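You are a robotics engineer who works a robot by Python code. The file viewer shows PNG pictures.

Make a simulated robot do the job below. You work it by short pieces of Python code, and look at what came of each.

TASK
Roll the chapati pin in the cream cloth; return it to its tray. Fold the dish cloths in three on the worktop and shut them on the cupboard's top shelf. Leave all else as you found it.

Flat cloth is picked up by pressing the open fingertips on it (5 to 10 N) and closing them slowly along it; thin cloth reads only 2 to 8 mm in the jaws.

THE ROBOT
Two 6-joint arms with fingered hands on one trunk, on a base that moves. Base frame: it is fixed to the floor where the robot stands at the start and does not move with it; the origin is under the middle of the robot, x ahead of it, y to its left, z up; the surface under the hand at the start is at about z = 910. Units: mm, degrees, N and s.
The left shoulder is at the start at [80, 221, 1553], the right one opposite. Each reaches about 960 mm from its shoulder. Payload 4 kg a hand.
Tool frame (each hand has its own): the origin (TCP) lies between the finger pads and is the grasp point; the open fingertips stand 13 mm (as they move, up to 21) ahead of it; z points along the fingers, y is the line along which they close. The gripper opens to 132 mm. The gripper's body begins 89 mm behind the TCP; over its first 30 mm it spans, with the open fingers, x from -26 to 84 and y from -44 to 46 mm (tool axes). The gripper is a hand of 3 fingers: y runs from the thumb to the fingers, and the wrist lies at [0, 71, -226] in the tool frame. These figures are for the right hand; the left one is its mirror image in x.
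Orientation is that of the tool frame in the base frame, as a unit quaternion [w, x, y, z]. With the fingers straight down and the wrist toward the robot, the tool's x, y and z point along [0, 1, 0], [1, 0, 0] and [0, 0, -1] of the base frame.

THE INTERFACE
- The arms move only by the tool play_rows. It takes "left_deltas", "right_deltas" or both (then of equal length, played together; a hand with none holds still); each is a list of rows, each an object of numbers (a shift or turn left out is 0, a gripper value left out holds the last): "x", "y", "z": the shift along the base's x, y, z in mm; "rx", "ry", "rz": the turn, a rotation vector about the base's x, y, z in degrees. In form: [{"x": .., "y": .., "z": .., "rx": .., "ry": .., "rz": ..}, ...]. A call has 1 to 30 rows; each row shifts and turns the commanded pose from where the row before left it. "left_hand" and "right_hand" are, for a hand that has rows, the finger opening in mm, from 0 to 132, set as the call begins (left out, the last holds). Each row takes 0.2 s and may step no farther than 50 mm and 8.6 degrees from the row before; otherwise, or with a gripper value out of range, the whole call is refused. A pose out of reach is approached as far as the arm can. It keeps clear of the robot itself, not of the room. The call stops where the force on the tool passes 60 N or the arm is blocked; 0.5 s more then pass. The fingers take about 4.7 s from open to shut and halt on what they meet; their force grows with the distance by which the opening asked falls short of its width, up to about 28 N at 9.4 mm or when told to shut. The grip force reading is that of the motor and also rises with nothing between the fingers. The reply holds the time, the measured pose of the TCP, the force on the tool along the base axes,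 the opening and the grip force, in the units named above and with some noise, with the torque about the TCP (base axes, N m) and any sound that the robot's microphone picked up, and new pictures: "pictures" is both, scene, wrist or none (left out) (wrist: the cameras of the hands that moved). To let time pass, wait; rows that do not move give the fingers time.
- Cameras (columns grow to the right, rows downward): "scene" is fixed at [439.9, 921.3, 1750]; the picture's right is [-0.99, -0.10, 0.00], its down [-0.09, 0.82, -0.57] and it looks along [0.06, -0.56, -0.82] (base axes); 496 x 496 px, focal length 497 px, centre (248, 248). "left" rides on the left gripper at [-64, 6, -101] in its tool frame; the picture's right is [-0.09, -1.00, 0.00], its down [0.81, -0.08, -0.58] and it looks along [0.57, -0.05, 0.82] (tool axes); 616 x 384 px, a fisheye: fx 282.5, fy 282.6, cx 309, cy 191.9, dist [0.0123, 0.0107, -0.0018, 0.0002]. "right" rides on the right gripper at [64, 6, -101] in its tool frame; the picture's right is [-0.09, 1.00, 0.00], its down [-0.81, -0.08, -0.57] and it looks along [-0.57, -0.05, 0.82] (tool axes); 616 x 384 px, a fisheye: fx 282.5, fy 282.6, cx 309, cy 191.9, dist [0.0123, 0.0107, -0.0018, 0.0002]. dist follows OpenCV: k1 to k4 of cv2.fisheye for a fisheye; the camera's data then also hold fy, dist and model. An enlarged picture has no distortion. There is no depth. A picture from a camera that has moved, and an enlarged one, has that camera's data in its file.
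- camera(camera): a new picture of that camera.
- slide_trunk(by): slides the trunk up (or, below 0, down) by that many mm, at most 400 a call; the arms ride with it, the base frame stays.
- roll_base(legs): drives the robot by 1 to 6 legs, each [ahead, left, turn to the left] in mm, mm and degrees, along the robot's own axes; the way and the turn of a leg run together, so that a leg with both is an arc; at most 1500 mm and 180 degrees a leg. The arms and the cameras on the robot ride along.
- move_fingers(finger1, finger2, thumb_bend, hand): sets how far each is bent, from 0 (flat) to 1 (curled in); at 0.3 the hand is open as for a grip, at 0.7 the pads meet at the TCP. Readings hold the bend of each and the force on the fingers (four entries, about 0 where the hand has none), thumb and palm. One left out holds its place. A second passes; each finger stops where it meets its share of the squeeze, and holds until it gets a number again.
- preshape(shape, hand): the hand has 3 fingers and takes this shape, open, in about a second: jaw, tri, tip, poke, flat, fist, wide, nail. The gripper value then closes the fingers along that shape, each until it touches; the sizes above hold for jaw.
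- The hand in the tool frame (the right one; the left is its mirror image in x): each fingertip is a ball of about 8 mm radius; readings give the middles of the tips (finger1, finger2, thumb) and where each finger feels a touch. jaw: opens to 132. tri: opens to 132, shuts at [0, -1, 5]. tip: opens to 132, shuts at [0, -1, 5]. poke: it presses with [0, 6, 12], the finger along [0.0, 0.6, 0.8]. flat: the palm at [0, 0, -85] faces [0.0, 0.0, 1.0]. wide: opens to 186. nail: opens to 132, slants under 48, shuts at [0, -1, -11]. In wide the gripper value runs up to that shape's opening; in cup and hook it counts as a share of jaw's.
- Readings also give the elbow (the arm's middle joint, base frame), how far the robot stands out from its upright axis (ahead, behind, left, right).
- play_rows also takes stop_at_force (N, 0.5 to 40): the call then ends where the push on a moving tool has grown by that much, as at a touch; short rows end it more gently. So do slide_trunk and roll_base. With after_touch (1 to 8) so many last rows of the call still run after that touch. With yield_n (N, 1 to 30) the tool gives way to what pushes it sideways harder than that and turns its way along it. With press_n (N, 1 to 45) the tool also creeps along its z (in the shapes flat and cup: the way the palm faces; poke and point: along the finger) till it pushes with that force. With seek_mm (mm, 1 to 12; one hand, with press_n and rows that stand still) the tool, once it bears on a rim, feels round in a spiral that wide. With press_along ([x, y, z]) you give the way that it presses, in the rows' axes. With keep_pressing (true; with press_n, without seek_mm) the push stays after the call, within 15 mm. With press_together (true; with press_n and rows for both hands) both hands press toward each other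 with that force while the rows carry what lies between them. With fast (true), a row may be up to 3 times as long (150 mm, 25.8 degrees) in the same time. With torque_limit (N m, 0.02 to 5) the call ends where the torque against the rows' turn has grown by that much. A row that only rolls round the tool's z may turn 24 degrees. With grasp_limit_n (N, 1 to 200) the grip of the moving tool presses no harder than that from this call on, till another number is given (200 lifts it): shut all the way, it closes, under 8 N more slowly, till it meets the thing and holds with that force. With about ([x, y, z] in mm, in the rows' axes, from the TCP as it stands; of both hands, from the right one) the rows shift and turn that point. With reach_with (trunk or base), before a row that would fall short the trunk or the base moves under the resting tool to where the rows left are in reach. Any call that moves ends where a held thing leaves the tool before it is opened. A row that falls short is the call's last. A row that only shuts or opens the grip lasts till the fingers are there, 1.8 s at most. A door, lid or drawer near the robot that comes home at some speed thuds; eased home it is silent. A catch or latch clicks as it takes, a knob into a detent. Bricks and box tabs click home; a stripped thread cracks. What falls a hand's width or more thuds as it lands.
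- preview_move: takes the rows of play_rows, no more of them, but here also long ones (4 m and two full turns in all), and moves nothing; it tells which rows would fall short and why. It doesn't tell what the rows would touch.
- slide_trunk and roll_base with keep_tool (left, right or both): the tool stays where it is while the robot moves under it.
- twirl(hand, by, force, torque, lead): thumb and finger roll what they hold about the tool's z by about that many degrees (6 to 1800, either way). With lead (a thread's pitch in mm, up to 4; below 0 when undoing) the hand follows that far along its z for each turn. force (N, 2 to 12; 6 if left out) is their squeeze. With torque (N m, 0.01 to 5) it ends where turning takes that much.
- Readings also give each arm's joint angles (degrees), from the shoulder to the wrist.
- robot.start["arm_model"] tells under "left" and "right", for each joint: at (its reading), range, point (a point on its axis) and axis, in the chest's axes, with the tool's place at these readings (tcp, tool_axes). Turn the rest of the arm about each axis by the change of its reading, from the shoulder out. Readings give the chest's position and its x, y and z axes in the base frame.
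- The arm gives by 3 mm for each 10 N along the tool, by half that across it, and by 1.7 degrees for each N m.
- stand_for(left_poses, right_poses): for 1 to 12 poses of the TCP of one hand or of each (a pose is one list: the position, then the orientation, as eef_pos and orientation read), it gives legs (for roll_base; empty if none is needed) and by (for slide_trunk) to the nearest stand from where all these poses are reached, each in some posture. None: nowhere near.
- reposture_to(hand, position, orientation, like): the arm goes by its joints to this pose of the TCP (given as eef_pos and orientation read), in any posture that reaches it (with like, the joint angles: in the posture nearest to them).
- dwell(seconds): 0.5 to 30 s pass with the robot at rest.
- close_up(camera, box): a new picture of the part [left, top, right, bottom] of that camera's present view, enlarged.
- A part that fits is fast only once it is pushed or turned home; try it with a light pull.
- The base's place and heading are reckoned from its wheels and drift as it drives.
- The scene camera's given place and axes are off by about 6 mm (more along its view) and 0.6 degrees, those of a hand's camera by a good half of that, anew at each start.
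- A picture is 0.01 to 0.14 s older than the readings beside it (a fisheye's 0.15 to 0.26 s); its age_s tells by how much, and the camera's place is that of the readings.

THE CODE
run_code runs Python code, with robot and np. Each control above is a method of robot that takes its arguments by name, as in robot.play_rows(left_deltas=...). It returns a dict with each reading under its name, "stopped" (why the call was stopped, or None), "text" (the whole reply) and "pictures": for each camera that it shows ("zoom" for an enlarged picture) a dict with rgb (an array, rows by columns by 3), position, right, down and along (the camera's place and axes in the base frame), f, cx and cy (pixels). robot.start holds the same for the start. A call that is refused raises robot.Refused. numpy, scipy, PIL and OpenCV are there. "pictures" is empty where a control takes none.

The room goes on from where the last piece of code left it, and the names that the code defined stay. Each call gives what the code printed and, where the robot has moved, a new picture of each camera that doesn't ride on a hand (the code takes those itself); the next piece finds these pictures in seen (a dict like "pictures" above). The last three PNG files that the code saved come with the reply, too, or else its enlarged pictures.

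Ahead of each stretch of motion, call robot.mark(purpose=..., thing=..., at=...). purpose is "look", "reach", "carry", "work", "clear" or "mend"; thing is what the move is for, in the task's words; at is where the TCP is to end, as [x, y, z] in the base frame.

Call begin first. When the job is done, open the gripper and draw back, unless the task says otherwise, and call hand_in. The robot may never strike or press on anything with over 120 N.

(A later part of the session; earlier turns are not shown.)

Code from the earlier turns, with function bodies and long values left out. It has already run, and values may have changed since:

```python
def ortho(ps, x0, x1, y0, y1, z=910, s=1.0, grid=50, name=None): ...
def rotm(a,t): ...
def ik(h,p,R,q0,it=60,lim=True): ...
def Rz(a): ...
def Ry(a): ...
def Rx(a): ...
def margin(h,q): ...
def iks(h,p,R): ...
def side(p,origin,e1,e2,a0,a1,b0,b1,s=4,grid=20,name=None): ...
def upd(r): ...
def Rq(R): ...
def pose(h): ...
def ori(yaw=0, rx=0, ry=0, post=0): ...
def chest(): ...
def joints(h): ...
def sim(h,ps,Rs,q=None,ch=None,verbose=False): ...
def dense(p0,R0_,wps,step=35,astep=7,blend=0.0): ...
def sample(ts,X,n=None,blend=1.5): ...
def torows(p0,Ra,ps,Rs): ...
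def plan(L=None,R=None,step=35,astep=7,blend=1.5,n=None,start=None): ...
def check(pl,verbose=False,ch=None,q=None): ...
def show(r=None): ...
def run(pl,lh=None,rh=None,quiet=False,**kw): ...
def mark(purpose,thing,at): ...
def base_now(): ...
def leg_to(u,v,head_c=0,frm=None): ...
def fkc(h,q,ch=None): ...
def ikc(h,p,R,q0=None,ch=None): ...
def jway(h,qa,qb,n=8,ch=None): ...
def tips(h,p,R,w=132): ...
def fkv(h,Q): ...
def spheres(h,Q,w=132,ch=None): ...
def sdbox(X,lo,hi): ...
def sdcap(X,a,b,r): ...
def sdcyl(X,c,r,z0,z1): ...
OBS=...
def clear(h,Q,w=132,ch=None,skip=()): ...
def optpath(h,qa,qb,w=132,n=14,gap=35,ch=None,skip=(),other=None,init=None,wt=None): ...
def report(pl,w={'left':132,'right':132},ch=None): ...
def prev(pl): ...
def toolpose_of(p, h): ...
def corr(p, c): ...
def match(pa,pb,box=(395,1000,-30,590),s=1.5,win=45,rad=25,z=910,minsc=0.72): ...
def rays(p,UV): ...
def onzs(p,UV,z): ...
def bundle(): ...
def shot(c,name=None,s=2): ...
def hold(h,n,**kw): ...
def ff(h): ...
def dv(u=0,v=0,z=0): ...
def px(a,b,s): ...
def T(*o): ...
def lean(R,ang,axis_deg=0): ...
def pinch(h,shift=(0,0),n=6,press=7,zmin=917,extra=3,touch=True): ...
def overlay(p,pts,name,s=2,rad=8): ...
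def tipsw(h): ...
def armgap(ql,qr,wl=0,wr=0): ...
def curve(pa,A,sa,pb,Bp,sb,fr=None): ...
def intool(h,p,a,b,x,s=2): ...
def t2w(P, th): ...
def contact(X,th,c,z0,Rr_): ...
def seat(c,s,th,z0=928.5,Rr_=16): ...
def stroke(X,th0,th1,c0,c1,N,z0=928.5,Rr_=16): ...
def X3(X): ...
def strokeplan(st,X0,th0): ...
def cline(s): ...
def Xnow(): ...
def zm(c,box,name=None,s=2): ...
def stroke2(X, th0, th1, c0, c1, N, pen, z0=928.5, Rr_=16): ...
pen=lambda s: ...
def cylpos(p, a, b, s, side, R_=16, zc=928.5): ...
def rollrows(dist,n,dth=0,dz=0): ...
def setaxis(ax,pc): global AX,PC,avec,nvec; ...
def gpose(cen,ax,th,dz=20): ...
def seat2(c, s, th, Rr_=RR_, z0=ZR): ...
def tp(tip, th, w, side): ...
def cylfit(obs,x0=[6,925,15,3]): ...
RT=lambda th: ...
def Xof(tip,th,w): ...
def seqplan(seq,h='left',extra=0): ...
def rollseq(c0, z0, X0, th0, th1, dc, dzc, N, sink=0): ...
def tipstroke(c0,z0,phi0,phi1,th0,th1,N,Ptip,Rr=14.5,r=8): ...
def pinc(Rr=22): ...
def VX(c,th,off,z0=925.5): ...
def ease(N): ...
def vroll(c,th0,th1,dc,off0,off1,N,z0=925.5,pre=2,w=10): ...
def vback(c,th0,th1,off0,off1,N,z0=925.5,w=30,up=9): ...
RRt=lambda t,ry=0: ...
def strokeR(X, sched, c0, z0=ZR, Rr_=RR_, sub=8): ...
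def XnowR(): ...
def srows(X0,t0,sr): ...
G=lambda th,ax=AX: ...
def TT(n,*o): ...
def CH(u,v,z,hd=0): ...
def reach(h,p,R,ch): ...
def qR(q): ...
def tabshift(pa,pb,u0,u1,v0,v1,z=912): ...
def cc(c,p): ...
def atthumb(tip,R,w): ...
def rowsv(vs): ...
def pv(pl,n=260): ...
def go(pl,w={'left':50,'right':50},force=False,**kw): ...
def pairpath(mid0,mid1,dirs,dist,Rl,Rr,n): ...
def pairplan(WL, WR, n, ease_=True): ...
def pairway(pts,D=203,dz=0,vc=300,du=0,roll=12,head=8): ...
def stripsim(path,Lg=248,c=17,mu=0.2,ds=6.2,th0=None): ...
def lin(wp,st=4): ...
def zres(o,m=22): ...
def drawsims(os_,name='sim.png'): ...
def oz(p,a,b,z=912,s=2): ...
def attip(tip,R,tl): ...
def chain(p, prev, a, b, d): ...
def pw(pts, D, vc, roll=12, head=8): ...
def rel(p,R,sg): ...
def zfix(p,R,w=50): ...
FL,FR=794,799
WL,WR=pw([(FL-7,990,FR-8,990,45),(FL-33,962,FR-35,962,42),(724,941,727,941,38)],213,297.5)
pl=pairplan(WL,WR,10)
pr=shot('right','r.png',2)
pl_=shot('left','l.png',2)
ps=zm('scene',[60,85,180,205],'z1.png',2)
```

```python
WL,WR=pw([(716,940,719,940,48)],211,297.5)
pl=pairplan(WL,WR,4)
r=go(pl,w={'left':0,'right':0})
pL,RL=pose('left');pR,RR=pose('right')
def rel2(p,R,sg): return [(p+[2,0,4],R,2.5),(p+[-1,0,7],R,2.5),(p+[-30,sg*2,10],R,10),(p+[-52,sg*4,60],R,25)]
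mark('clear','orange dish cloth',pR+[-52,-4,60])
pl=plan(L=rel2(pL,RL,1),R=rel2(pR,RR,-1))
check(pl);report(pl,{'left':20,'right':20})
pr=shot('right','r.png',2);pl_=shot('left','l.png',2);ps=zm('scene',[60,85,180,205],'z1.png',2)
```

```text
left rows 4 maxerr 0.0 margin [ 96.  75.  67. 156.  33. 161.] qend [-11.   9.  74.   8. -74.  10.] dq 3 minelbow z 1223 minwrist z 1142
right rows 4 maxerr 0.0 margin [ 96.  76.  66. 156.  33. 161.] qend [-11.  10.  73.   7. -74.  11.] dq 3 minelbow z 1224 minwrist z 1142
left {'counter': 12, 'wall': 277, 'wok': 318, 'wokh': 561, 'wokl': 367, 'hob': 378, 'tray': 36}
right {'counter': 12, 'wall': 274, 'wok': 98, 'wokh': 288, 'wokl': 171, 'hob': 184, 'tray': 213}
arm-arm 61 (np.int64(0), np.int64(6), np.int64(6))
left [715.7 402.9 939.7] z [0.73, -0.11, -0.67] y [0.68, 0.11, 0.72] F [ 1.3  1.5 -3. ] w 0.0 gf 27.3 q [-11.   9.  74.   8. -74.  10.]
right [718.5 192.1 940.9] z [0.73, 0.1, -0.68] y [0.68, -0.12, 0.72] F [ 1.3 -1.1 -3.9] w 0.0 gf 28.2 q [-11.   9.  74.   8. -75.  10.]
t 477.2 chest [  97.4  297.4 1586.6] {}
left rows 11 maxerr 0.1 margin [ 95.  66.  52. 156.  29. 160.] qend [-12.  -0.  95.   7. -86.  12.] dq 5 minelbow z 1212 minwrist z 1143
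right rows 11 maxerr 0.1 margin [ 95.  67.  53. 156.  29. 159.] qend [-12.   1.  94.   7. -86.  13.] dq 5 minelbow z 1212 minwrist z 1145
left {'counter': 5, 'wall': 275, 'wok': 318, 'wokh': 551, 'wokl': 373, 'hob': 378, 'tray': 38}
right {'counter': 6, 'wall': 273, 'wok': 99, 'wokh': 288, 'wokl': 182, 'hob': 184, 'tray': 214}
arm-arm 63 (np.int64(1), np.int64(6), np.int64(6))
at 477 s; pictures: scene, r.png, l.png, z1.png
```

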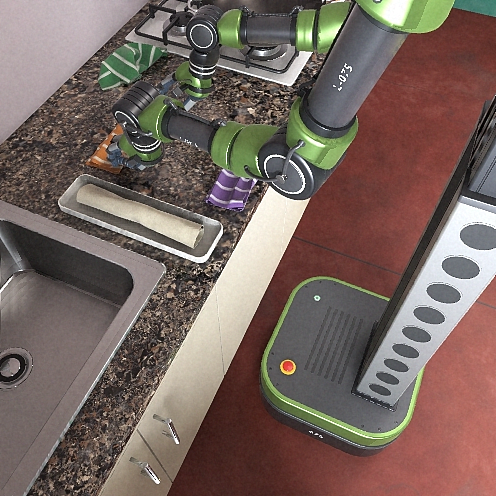

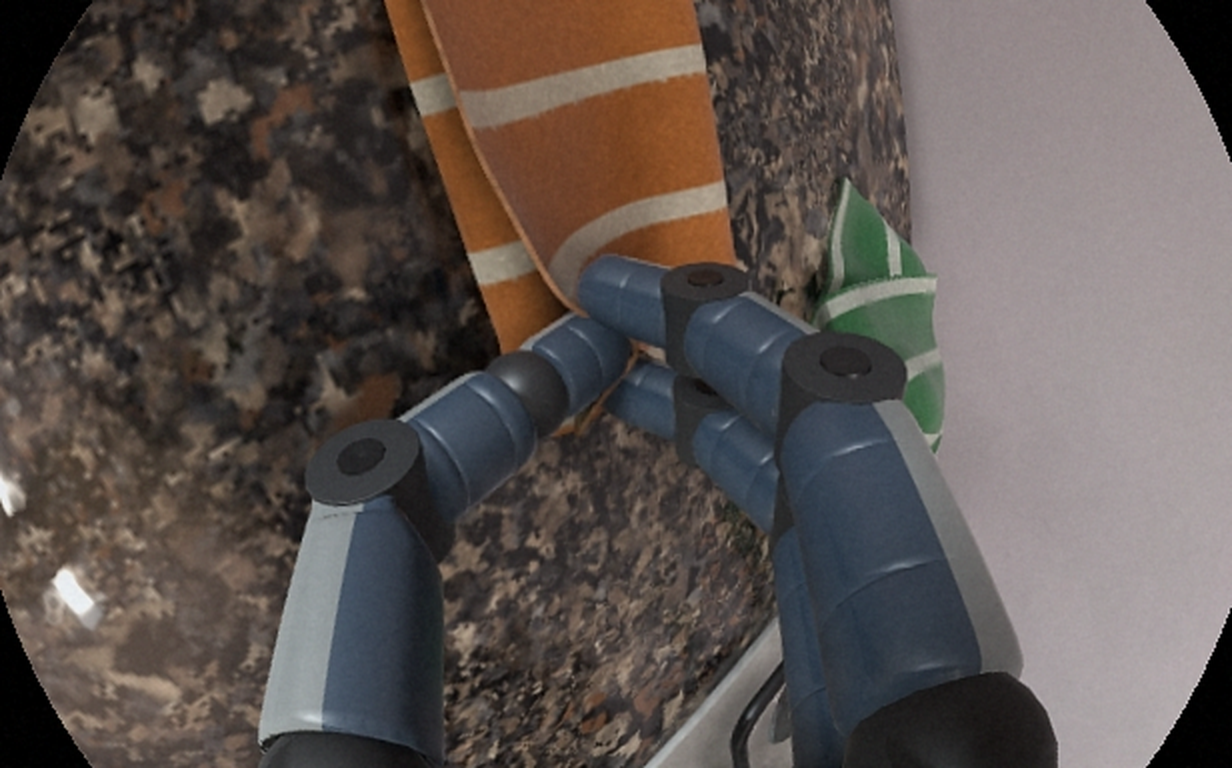

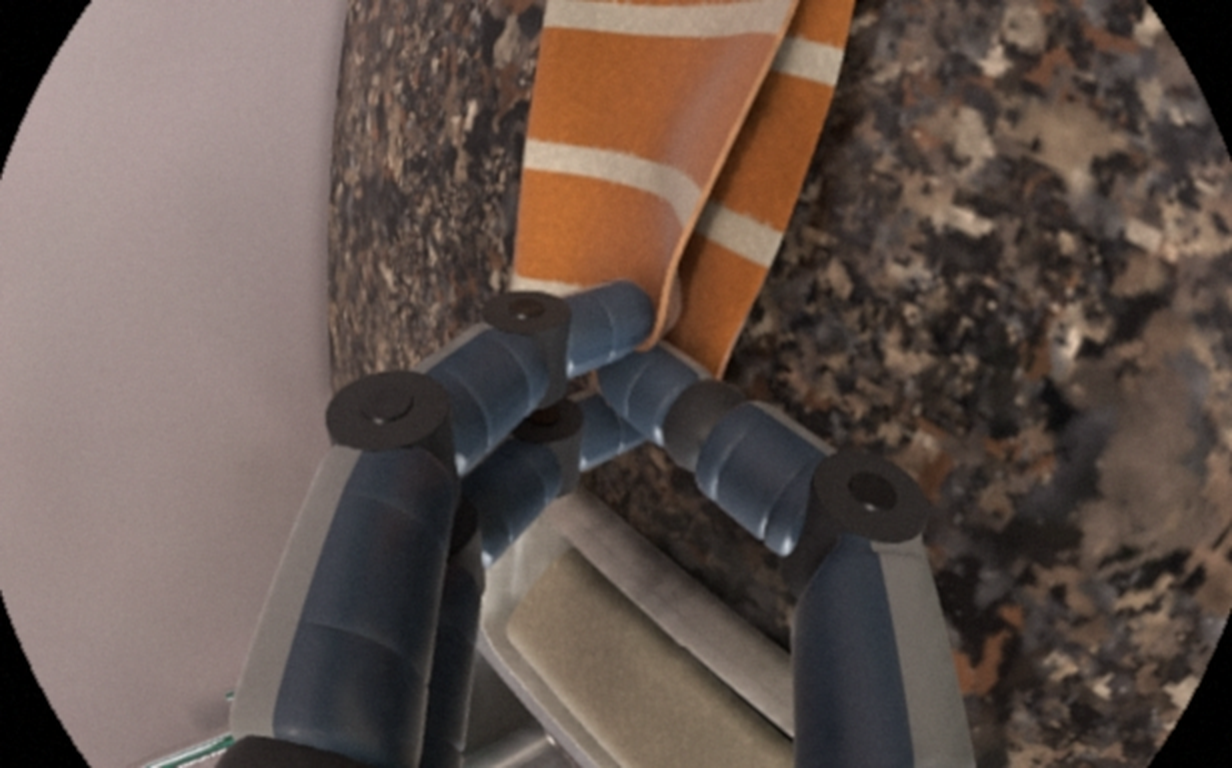

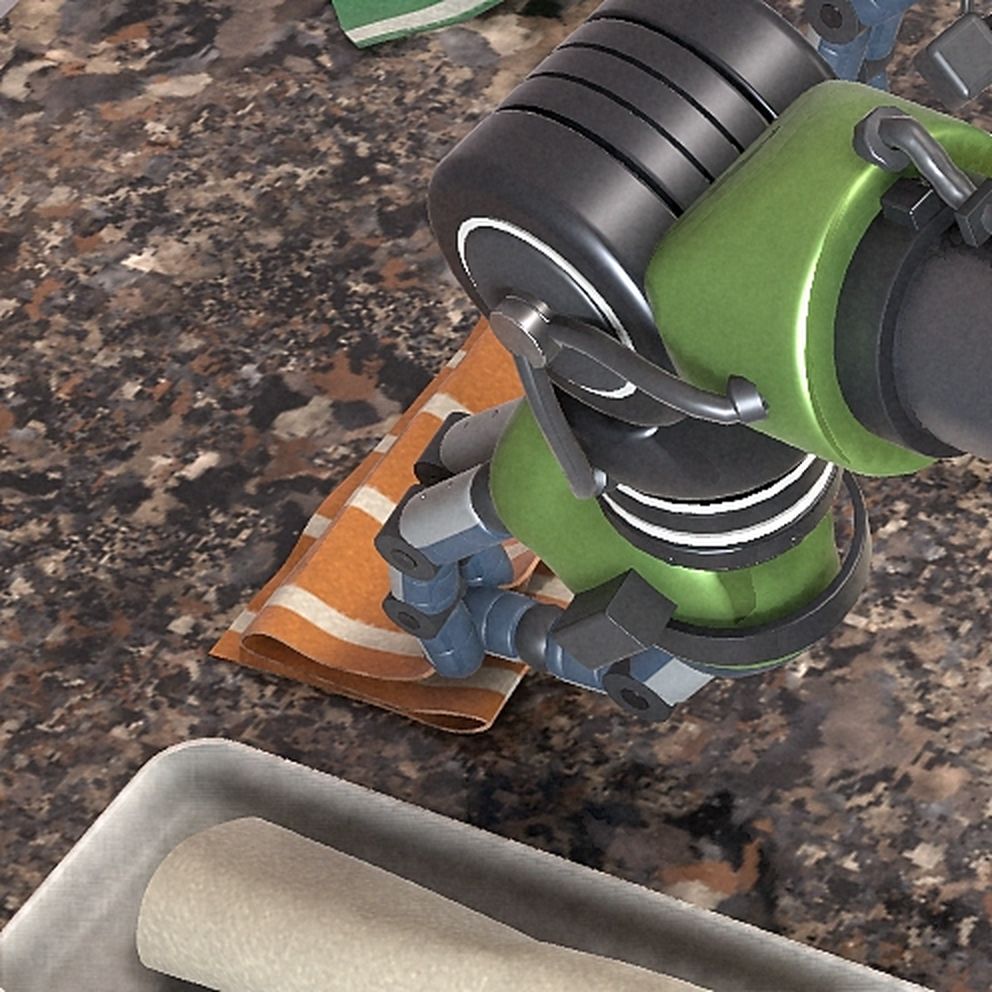

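```python
def rel2(p,R,sg): return [(p+[2,0,5],R,2.8),(p+[0,0,10],R,2.8),(p+[-30,sg*2,14],R,10),(p+[-52,sg*4,60],R,25)]
pl=plan(L=rel2(pL,RL,1),R=rel2(pR,RR,-1))
r=go(pl,w={'left':22,'right':22},lh=22,rh=22)
pr=shot('right','r.png',2);pl_=shot('left','l.png',2);ps=zm('scene',[60,85,180,205],'z1.png',2)
```

```text
left rows 11 maxerr 0.2 margin [ 95.  66.  52. 156.  29. 160.] qend [-12.  -0.  95.   7. -86.  12.] dq 5 minelbow z 1212 minwrist z 1144
right rows 11 maxerr 0.2 margin [ 95.  67.  53. 156.  29. 159.] qend [-12.   1.  94.   7. -86.  13.] dq 5 minelbow z 1212 minwrist z 1145
left {'counter': 5, 'wall': 275, 'wok': 318, 'wokh': 551, 'wokl': 373, 'hob': 378, 'tray': 38}
right {'counter': 6, 'wall': 272, 'wok': 99, 'wokh': 288, 'wokl': 182, 'hob': 185, 'tray': 214}
arm-arm 63 (np.int64(1), np.int64(6), np.int64(6))
left [664.5 407.1 999.2] z [0.73, -0.11, -0.67] y [0.68, 0.11, 0.72] F [ 1.2  2.1 -4. ] w 23.0 gf 0.1 q [-12.  -0.  95.   7. -86.  13.]
right [ 666.9  188.  1000.4] z [0.73, 0.1, -0.68] y [0.68, -0.12, 0.72] F [ 1.  -1.4 -4.4] w 22.4 gf 0.0 q [-12.   0.  95.   7. -86.  13.]
t 480.5 chest [  96.7  297.4 1586.6] {}
at 480 s; pictures: scene, r.png, l.png, z1.png
```

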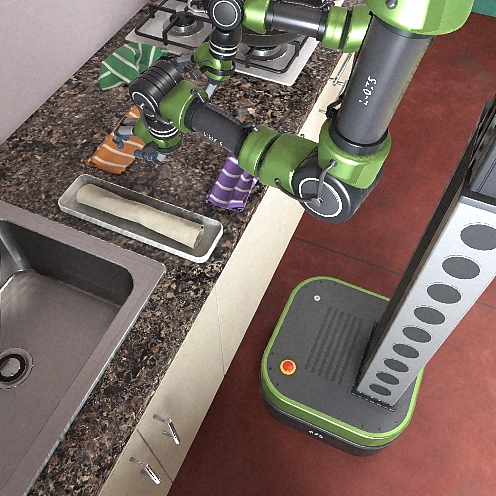

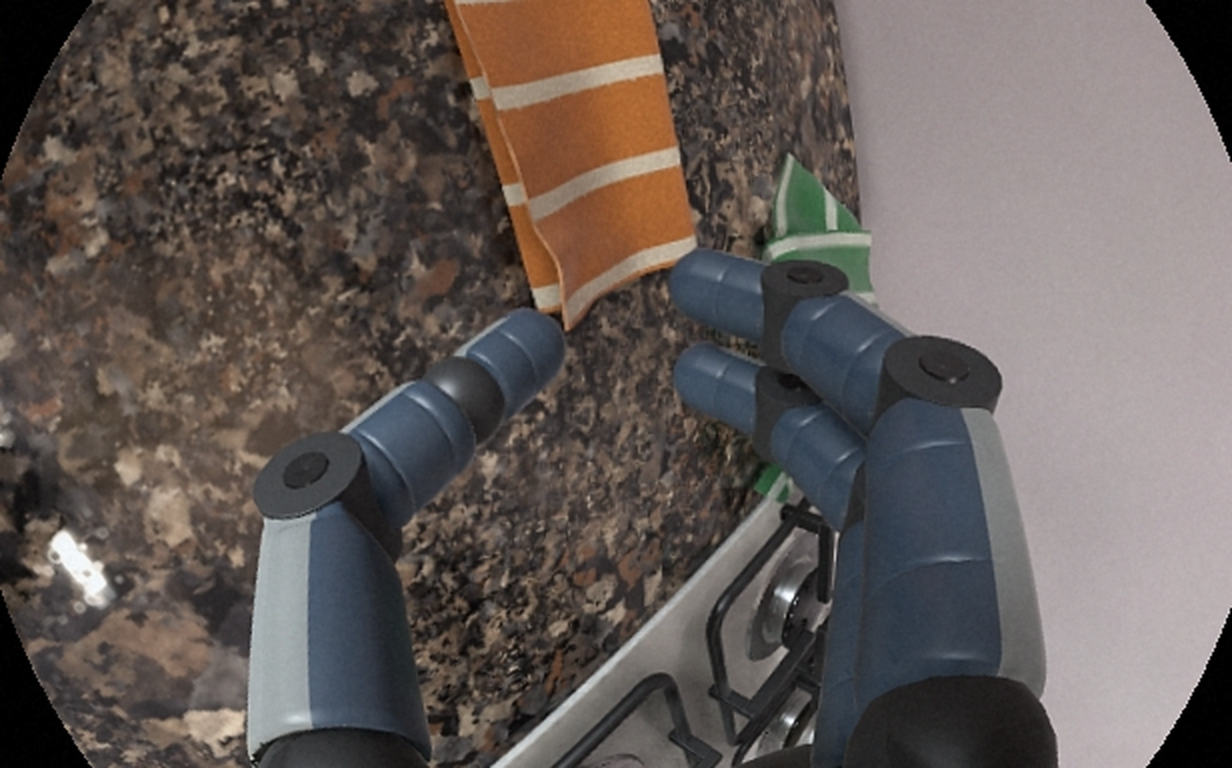

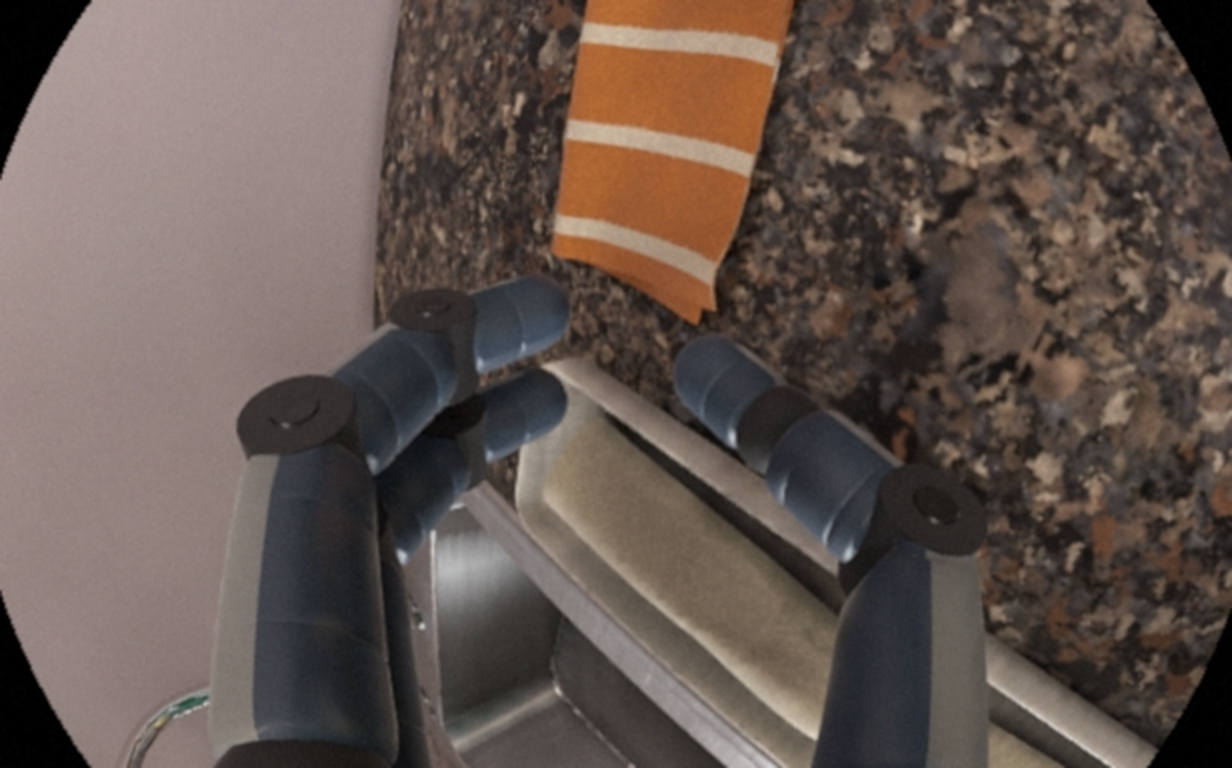

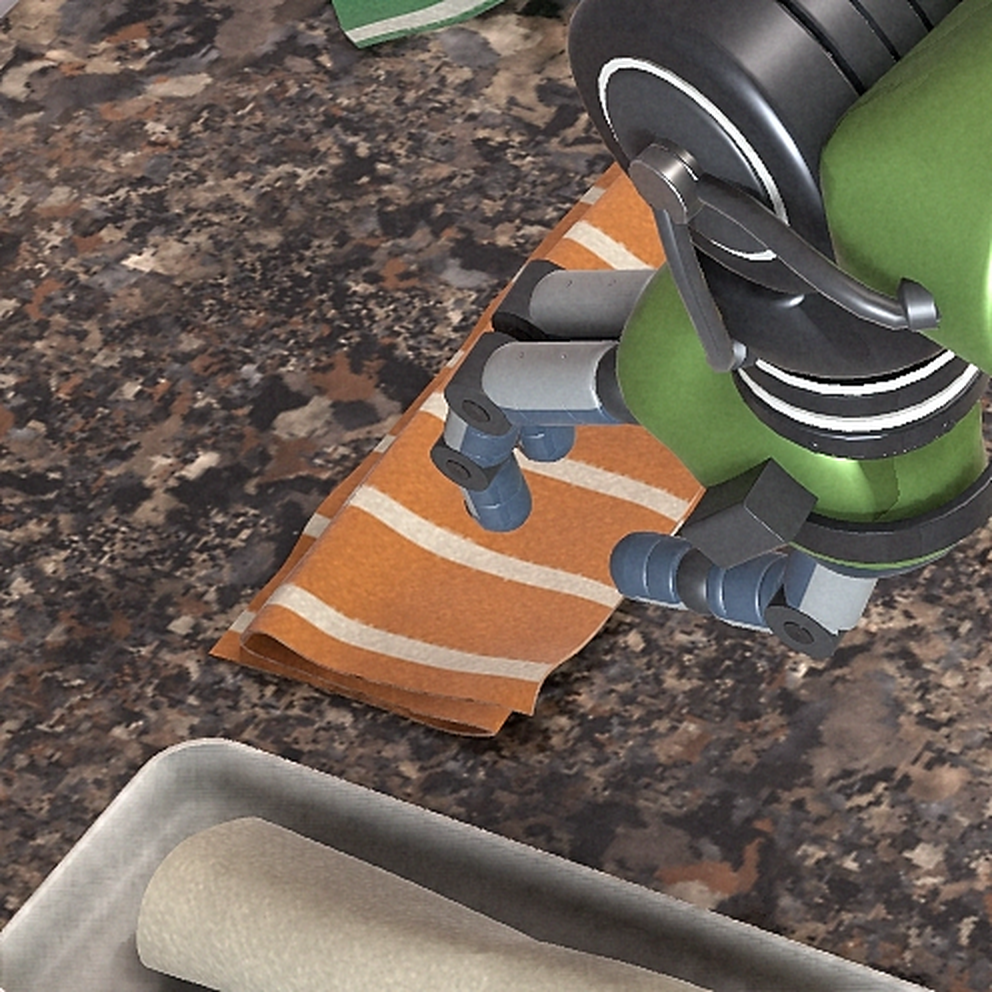

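```python
RL=ori(10,0,-27,-8);RR=ori(-10,0,-27,8)
tL=np.array([724,372,925.5]);tR=np.array([728,224,925.5])
pL=atthumb(tL,RL,23);pR=atthumb(tR,RR,22.4)
mark('reach','folded orange dish cloth',pR)
pl=plan(L=[(pL+[-12,6,38],RL,25),(pL+[0,0,10],RL,14),(pL,RL,6)],R=[(pR+[-12,-6,38],RR,25),(pR+[0,0,10],RR,14),(pR,RR,6)])
r=go(pl,w={'left':23,'right':23})
print(tipsw('left'),tipsw('right'))
pr=shot('right','r.png',2);pl_=shot('left','l.png',2)
```

```text
left rows 9 maxerr 0.1 margin [ 94.  68.  46. 156.  17. 158.] qend [-13.  29.  48.   8. -90.  13.] dq 11 minelbow z 1214 minwrist z 1171
right rows 9 maxerr 0.1 margin [ 93.  69.  44. 156.  17. 158.] qend [-14.  31.  46.   8. -89.  13.] dq 11 minelbow z 1214 minwrist z 1171
left {'counter': 6, 'wall': 243, 'wok': 293, 'wokh': 549, 'wokl': 325, 'hob': 346, 'tray': 66}
right {'counter': 6, 'wall': 239, 'wok': 121, 'wokh': 298, 'wokl': 187, 'hob': 204, 'tray': 188}
arm-arm -6 (np.int64(8), np.int64(6), np.int64(6))
left [740.6 373.7 938.6] z [0.45, -0.07, -0.89] y [0.89, 0.05, 0.45] F [ 1.1  4.7 -2.2] w 23.0 gf 0.1 q [-13.  28.  51.   8. -91.  13.]
right [744.6 222.9 937.8] z [0.45, 0.08, -0.89] y [0.89, -0.05, 0.45] F [ 1.1 -2.3 -2.4] w 22.4 gf 0.1 q [-14.  29.  49.   8. -90.  12.]
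t 482.6 chest [  98.8  297.5 1586.6] {}
[[759.9 362.5 944.3]
 [759.9 386.6 941.7]
 [724.6 372.5 926.5]] [[764.1 235.  943.5]
 [763.8 210.6 940. ]
 [728.5 224.4 925.6]]
at 483 s; pictures: scene, r.png, l.png
```

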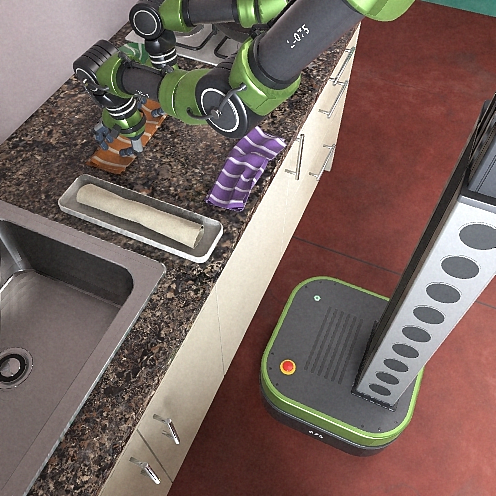

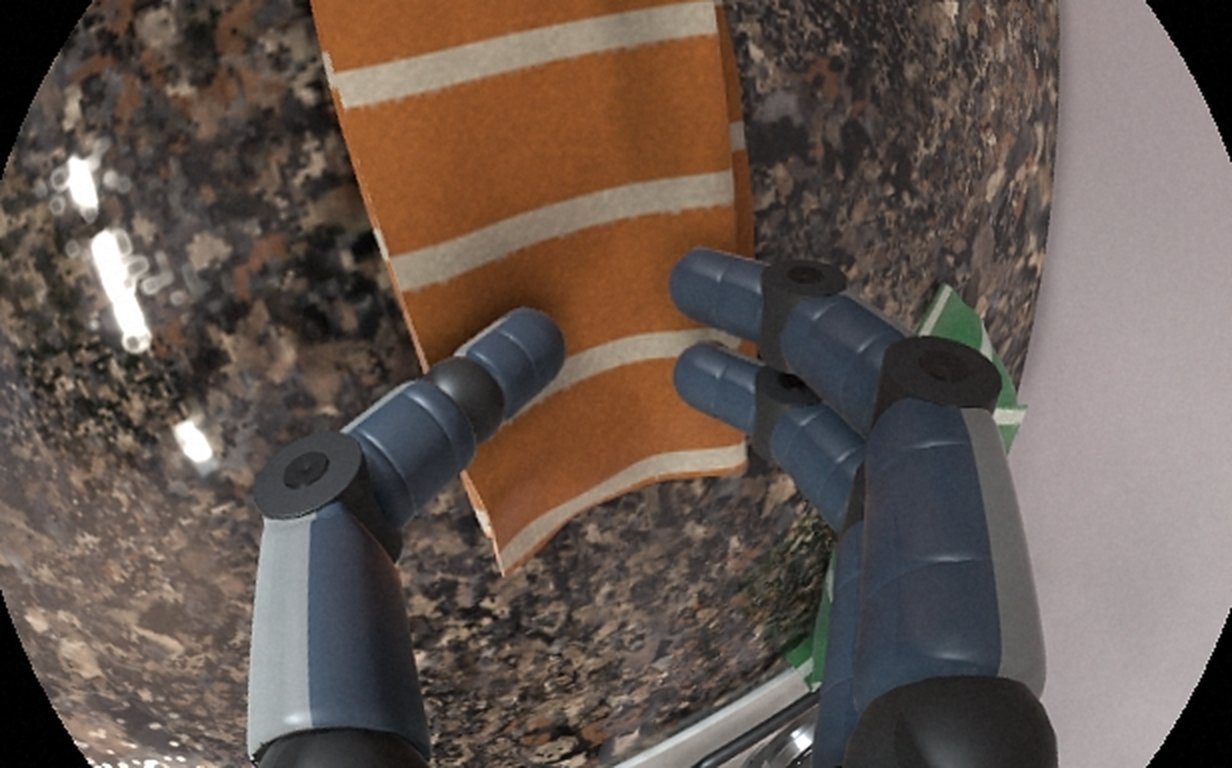

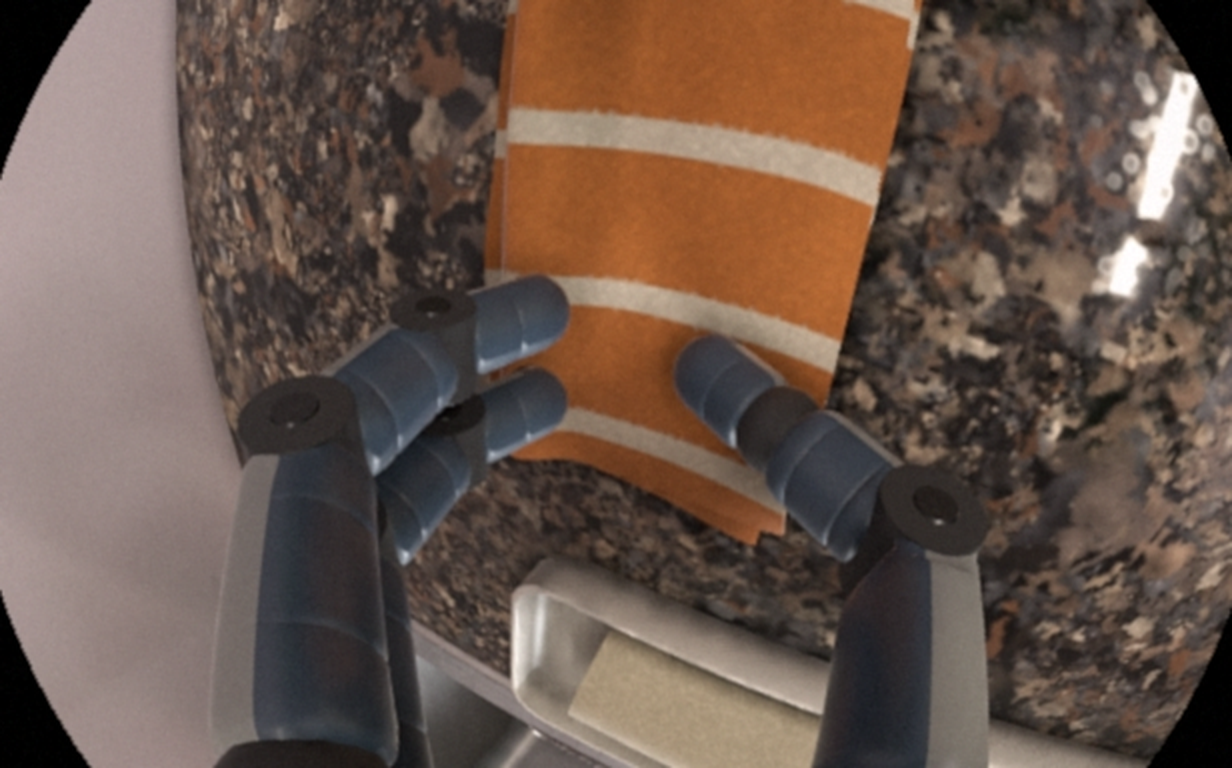

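```python
def armarm(pl,w):
    XS={};N=len(next(iter(pl.values()))['rows'])
    for h in('left','right'):
        Q=pl[h]['sim']['q'] if h in pl else np.tile(joints(h),(N,1))
        XS[h]=spheres(h,Q,w[h],None)
    d=np.linalg.norm(XS['left'][0][:,:,None]-XS['right'][0][:,None],axis=-1)-XS['left'][1][:,None]-XS['right'][1][None]
    return d[1:].min() if N>1 else d.min()
def go(pl,w={'left':50,'right':50},force=False,aa=8,**kw):
    ok=check(pl);report(pl,w);ok=pv(pl) and ok and armarm(pl,w)>=aa
    if ok or force: return run(pl,**kw)
    print('NOT RUN')
mark('work','folded orange dish cloth: slide it forward',(556,213,937))
r=upd(robot.play_rows(left_deltas=rowsv([(0,5,0),(0,5,0)]),right_deltas=rowsv([(0,-5,0),(0,-5,0)])));show(r)
st=[0,0,0,3,8,14,19,22,22,22,22,20,16,11,6,2];print(sum(st))
pL,RL=pose('left');pR,RR=pose('right')
pl=plan(L=[(pL+[-187,0,-1],RL,20)],R=[(pR+[-190,0,-1],RR,20)]);check(pl);report(pl,{'left':23,'right':23});print(pv(pl))
```

```text
left [740.9 383.3 938.7] z [0.45, -0.06, -0.89] y [0.89, 0.05, 0.45] F [ 1.4  2.5 -2.6] w 23.0 gf 0.0 q [-12.  28.  52.   7. -91.  12.]
right [744.5 212.9 938. ] z [0.45, 0.07, -0.89] y [0.89, -0.05, 0.45] F [ 1.2 -0.1 -2.5] w 22.4 gf 0.1 q [-13.  29.  50.   7. -91.  12.]
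t 483.4 chest [  98.8  297.4 1586.6] {}
187
left rows 12 maxerr 0.0 margin [ 88.  63.  50. 155.  14. 152.] qend [ -19.   -3.   93.    9. -101.   20.] dq 5 minelbow z 1211 minwrist z 1170
right rows 12 maxerr 0.0 margin [ 88.  63.  49. 155.  15. 152.] qend [ -19.   -3.   92.    9. -100.   20.] dq 6 minelbow z 1210 minwrist z 1169
left {'counter': 6, 'wall': 248, 'wok': 291, 'wokh': 508, 'wokl': 336, 'hob': 356, 'tray': 57}
right {'counter': 5, 'wall': 245, 'wok': 140, 'wokh': 303, 'wokl': 178, 'hob': 213, 'tray': 196}
arm-arm 13 (np.int64(10), np.int64(6), np.int64(6))
True
at 483 s; pictures: scene
```

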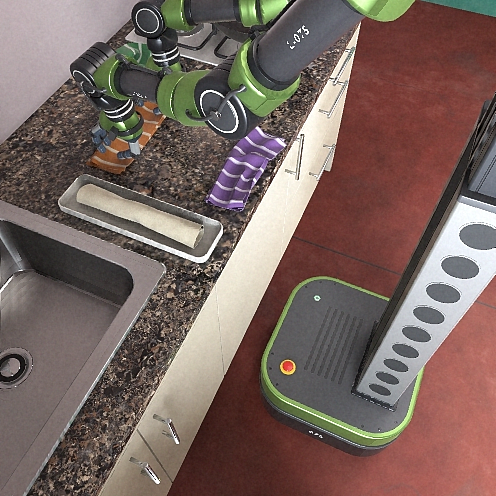

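```python
ps=zm('scene',[190,110,300,220],None,2)
o=ortho([ps],370,560,120,460,918,3,20,'o.png')
```

```text
at 483 s; pictures: o.png
```

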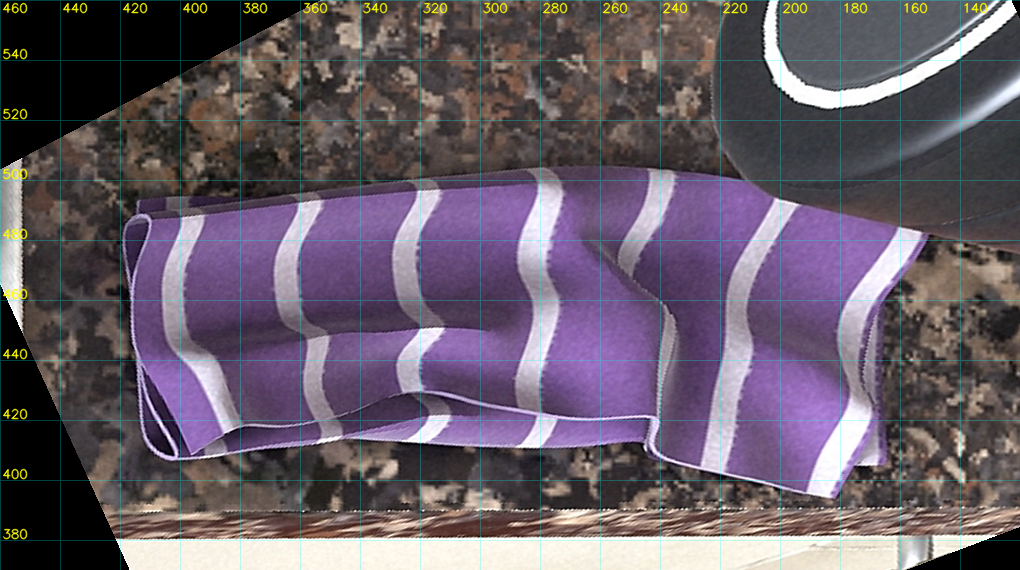

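```python
st=np.array([0,0,0,3,8,14,19,22,22,22,22,19,15,10,5,2],float);st*=183/st.sum()
rows=rowsv([(-s,0,0) for s in st])
r=upd(robot.play_rows(left_deltas=rows,right_deltas=rows,press_n=4,press_along=[0,0,-1]));show(r)
print(tipsw('left'),tipsw('right'))
pr=shot('right','r.png',2);pl_=shot('left','l.png',2);ps=zm('scene',[80,20,190,110],'z1.png',2)
```

```text
left [559.  382.5 934.5] z [0.45, -0.07, -0.89] y [0.89, 0.05, 0.45] F [3.4 2.4 5.9] w 23.5 gf 0.0 q [ -19.   -2.   91.    9. -100.   20.]
right [563.1 213.1 935.3] z [0.45, 0.07, -0.89] y [0.89, -0.05, 0.45] F [3.  0.  6.6] w 22.4 gf 0.1 q [ -19.   -2.   91.    9. -100.   19.]
t 487.3 chest [  95.5  297.5 1586.7] {}
[[578.3 371.2 940.1]
 [578.3 395.3 937.7]
 [542.7 381.3 921.3]] [[582.6 225.3 941.1]
 [582.3 200.8 937.7]
 [546.7 214.  922.6]]
at 487 s; pictures: scene, r.png, l.png, z1.png
```

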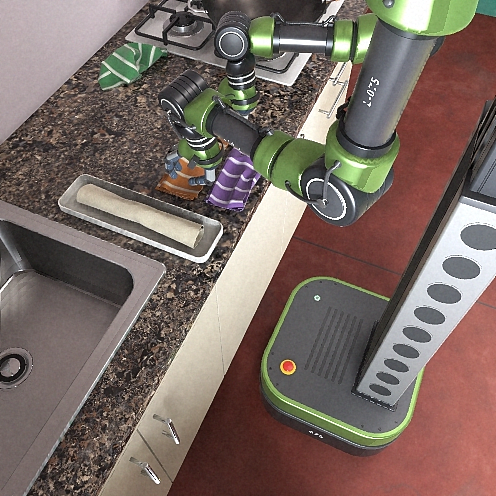

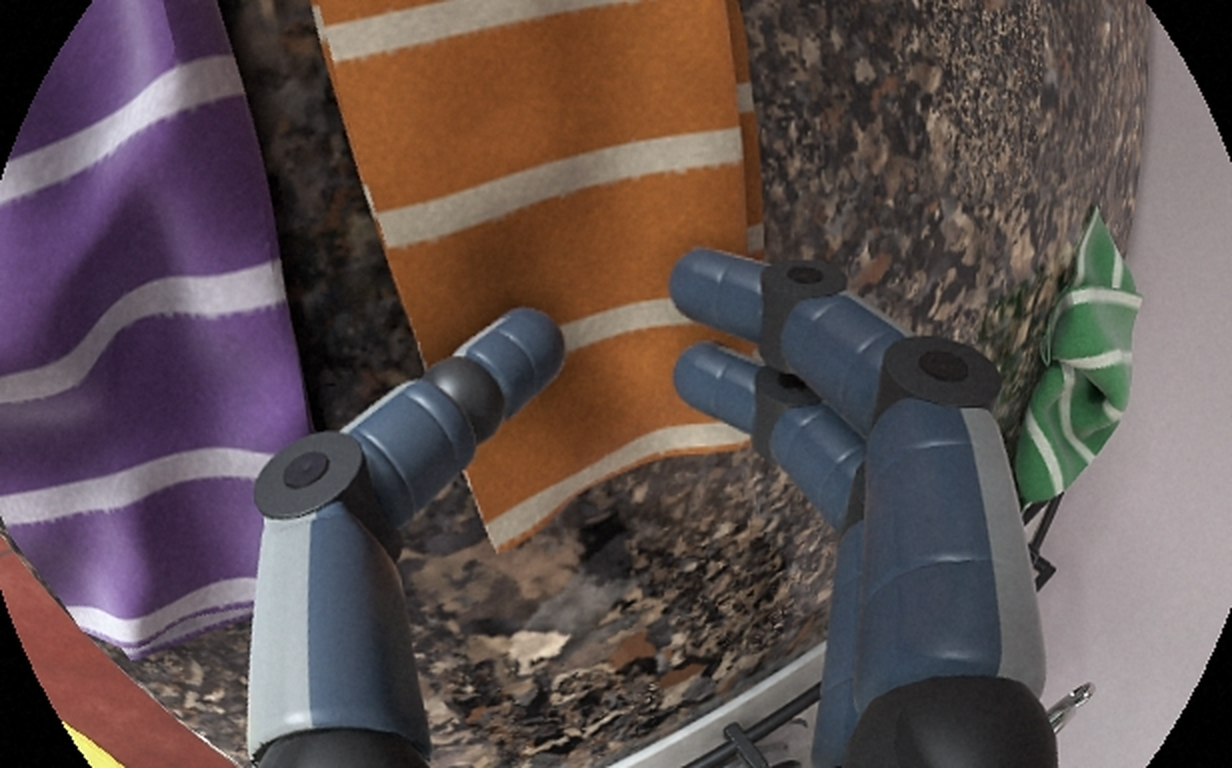

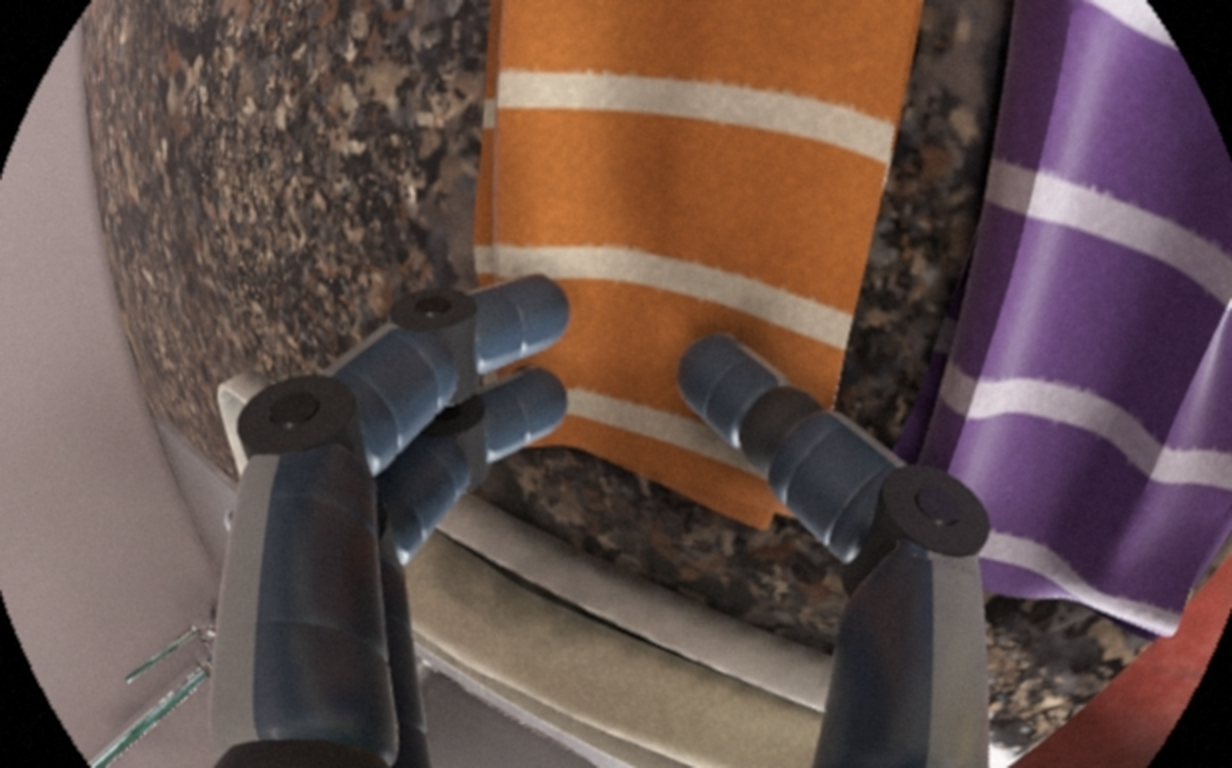

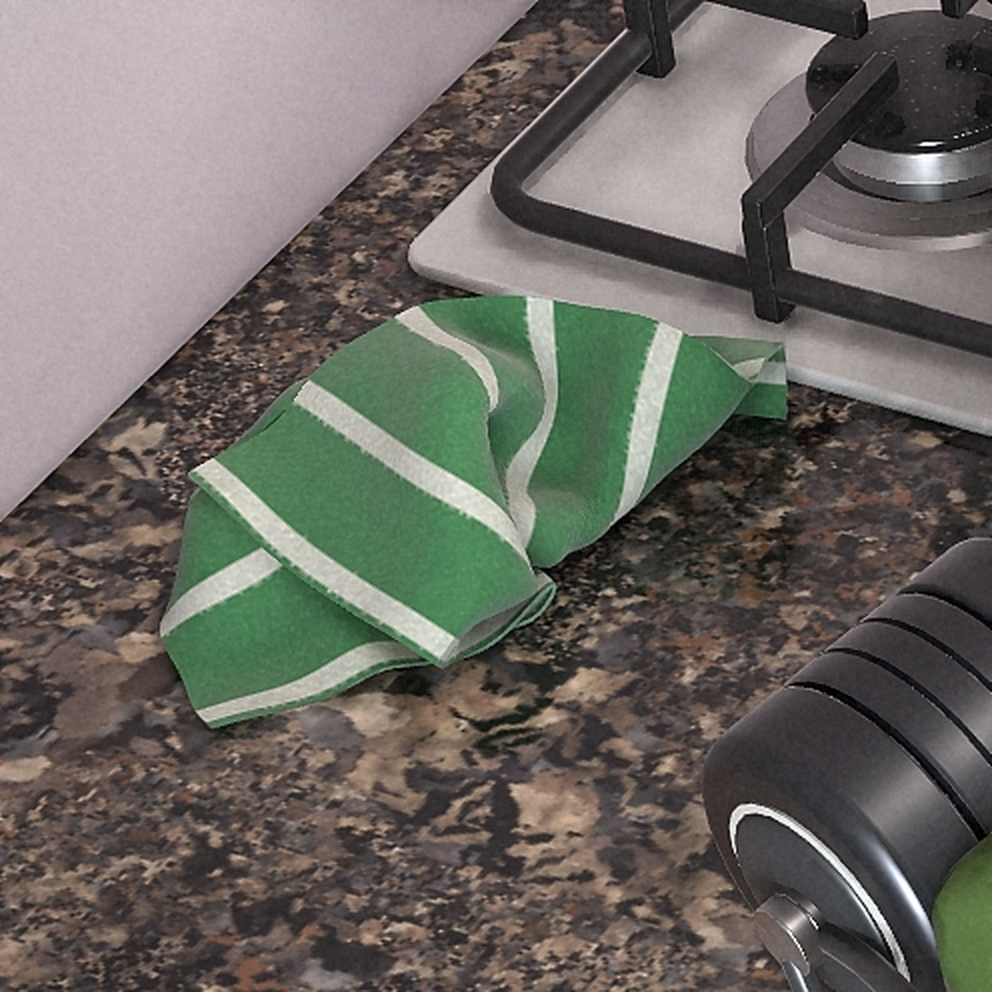

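```python
print(OBS)
for h,sg in(('left',1),('right',-1)):
  for dz in(0,-60,-120):
    for tl in(45,55,62):
        R=ori(0,0,-tl,-15 if h=='left' else 5);p=atthumb((893,176,921.5),R,10)
        print(h,dz,tl,reach(h,p,R,CH(97,298,1586.6+dz)))
```

```text
{'counter': <function <lambda> at 0x7ffb061b9300>, 'wall': <function <lambda> at 0x7ffb061b93a0>, 'wok': <function <lambda> at 0x7ffb061b9440>, 'wokh': <function <lambda> at 0x7ffb061b94e0>, 'wokl': <function <lambda> at 0x7ffb061b9580>, 'hob': <function <lambda> at 0x7ffb061b9620>, 'tray': <function <lambda> at 0x7ffb061b96c0>}
left 0 45 []
left 0 55 []
left 0 62 []
left -60 45 []
left -60 55 []
left -60 62 []
left -120 45 []
left -120 55 []
left -120 62 []
right 0 45 []
right 0 55 []
right 0 62 []
right -60 45 []
right -60 55 [array([ -9.,  42.,  28.,  -1., -55.,   4.])]
right -60 62 [array([ -9.,  36.,  36.,  -2., -50.,   5.])]
right -120 45 [array([ -8.,  45.,  37.,  -0., -77.,   4.])]
right -120 55 [array([ -9.,  36.,  50.,  -1., -71.,   4.])]
right -120 62 [array([ -9.,  31.,  55.,  -2., -64.,   4.])]
at 487 s; pictures: none, as the robot has not moved
```

```python
pL,RL=pose('left');pR,RR=pose('right')
RH=ori(0,0,-52,5)
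tgt=np.array([790,178,1110.])
mark('reach','green dish cloth, loose corner',tgt-[0,0,100])
pl=plan(L=[(pL+[0,0,18],RL,12),(np.array([585,420,1040.]),ori(12,0,-42,-12),30),(np.array([620,450,1130.]),ori(12,0,-58,-20),30)],
        R=[(pR+[0,0,18],RR,12),(np.array([640,200,1030.]),ori(-5,0,-42,7),35),(tgt,RH,35)])
r=go(pl,w={'left':23,'right':23})
if r is not None:
    r=upd(robot.slide_trunk(by=-100));show(r)
    pr=shot('right','r.png',2);pl_=shot('left','l.png',2)
```

```text
left rows 12 maxerr 0.1 margin [ 89.  57.  25. 150.  12. 152.] qend [  0.  -9. 122.  14. -98.  -8.] dq 4 minelbow z 1210 minwrist z 1170
right rows 12 maxerr 0.1 margin [ 88.  65.  47. 155.  13. 152.] qend [-11.  18.  88.  -1. -95.   5.] dq 3 minelbow z 1211 minwrist z 1171
left {'counter': 5, 'wall': 371, 'wok': 297, 'wokh': 508, 'wokl': 403, 'hob': 355, 'tray': 58}
right {'counter': 7, 'wall': 202, 'wok': 141, 'wokh': 297, 'wokl': 188, 'hob': 214, 'tray': 197}
arm-arm 12 (np.int64(0), np.int64(6), np.int64(6))
left [ 618.2  450.5 1126.8] z [0.79, -0.29, -0.53] y [0.56, 0.02, 0.83] F [ 1.5  1.9 -4.3] w 22.3 gf 0.0 q [ -0. -10. 123.  14. -97.  -8.]
right [ 788.4  177.8 1106.1] z [0.78, 0.06, -0.62] y [0.62, 0.05, 0.79] F [ 0.2 -1.8 -3.4] w 21.8 gf 0.0 q [-11.  17.  89.  -1. -95.   6.]
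t 490.3 chest [  97.1  297.7 1586.6] {}
left [ 618.6  451.3 1027. ] z [0.8, -0.29, -0.53] y [0.56, 0.01, 0.83] F [ 1.6  1.8 -4. ] w 22.3 gf 0.1 q [ -0. -10. 123.  13. -97.  -8.]
right [ 788.8  177.9 1006.6] z [0.79, 0.06, -0.62] y [0.61, 0.05, 0.79] F [ 0.2 -2.2 -2.5] w 21.8 gf 0.1 q [-11.  18.  89.  -1. -95.   6.]
t 492.0 chest [  97.4  297.8 1486.4] {}
at 492 s; pictures: scene, r.png, l.png
```

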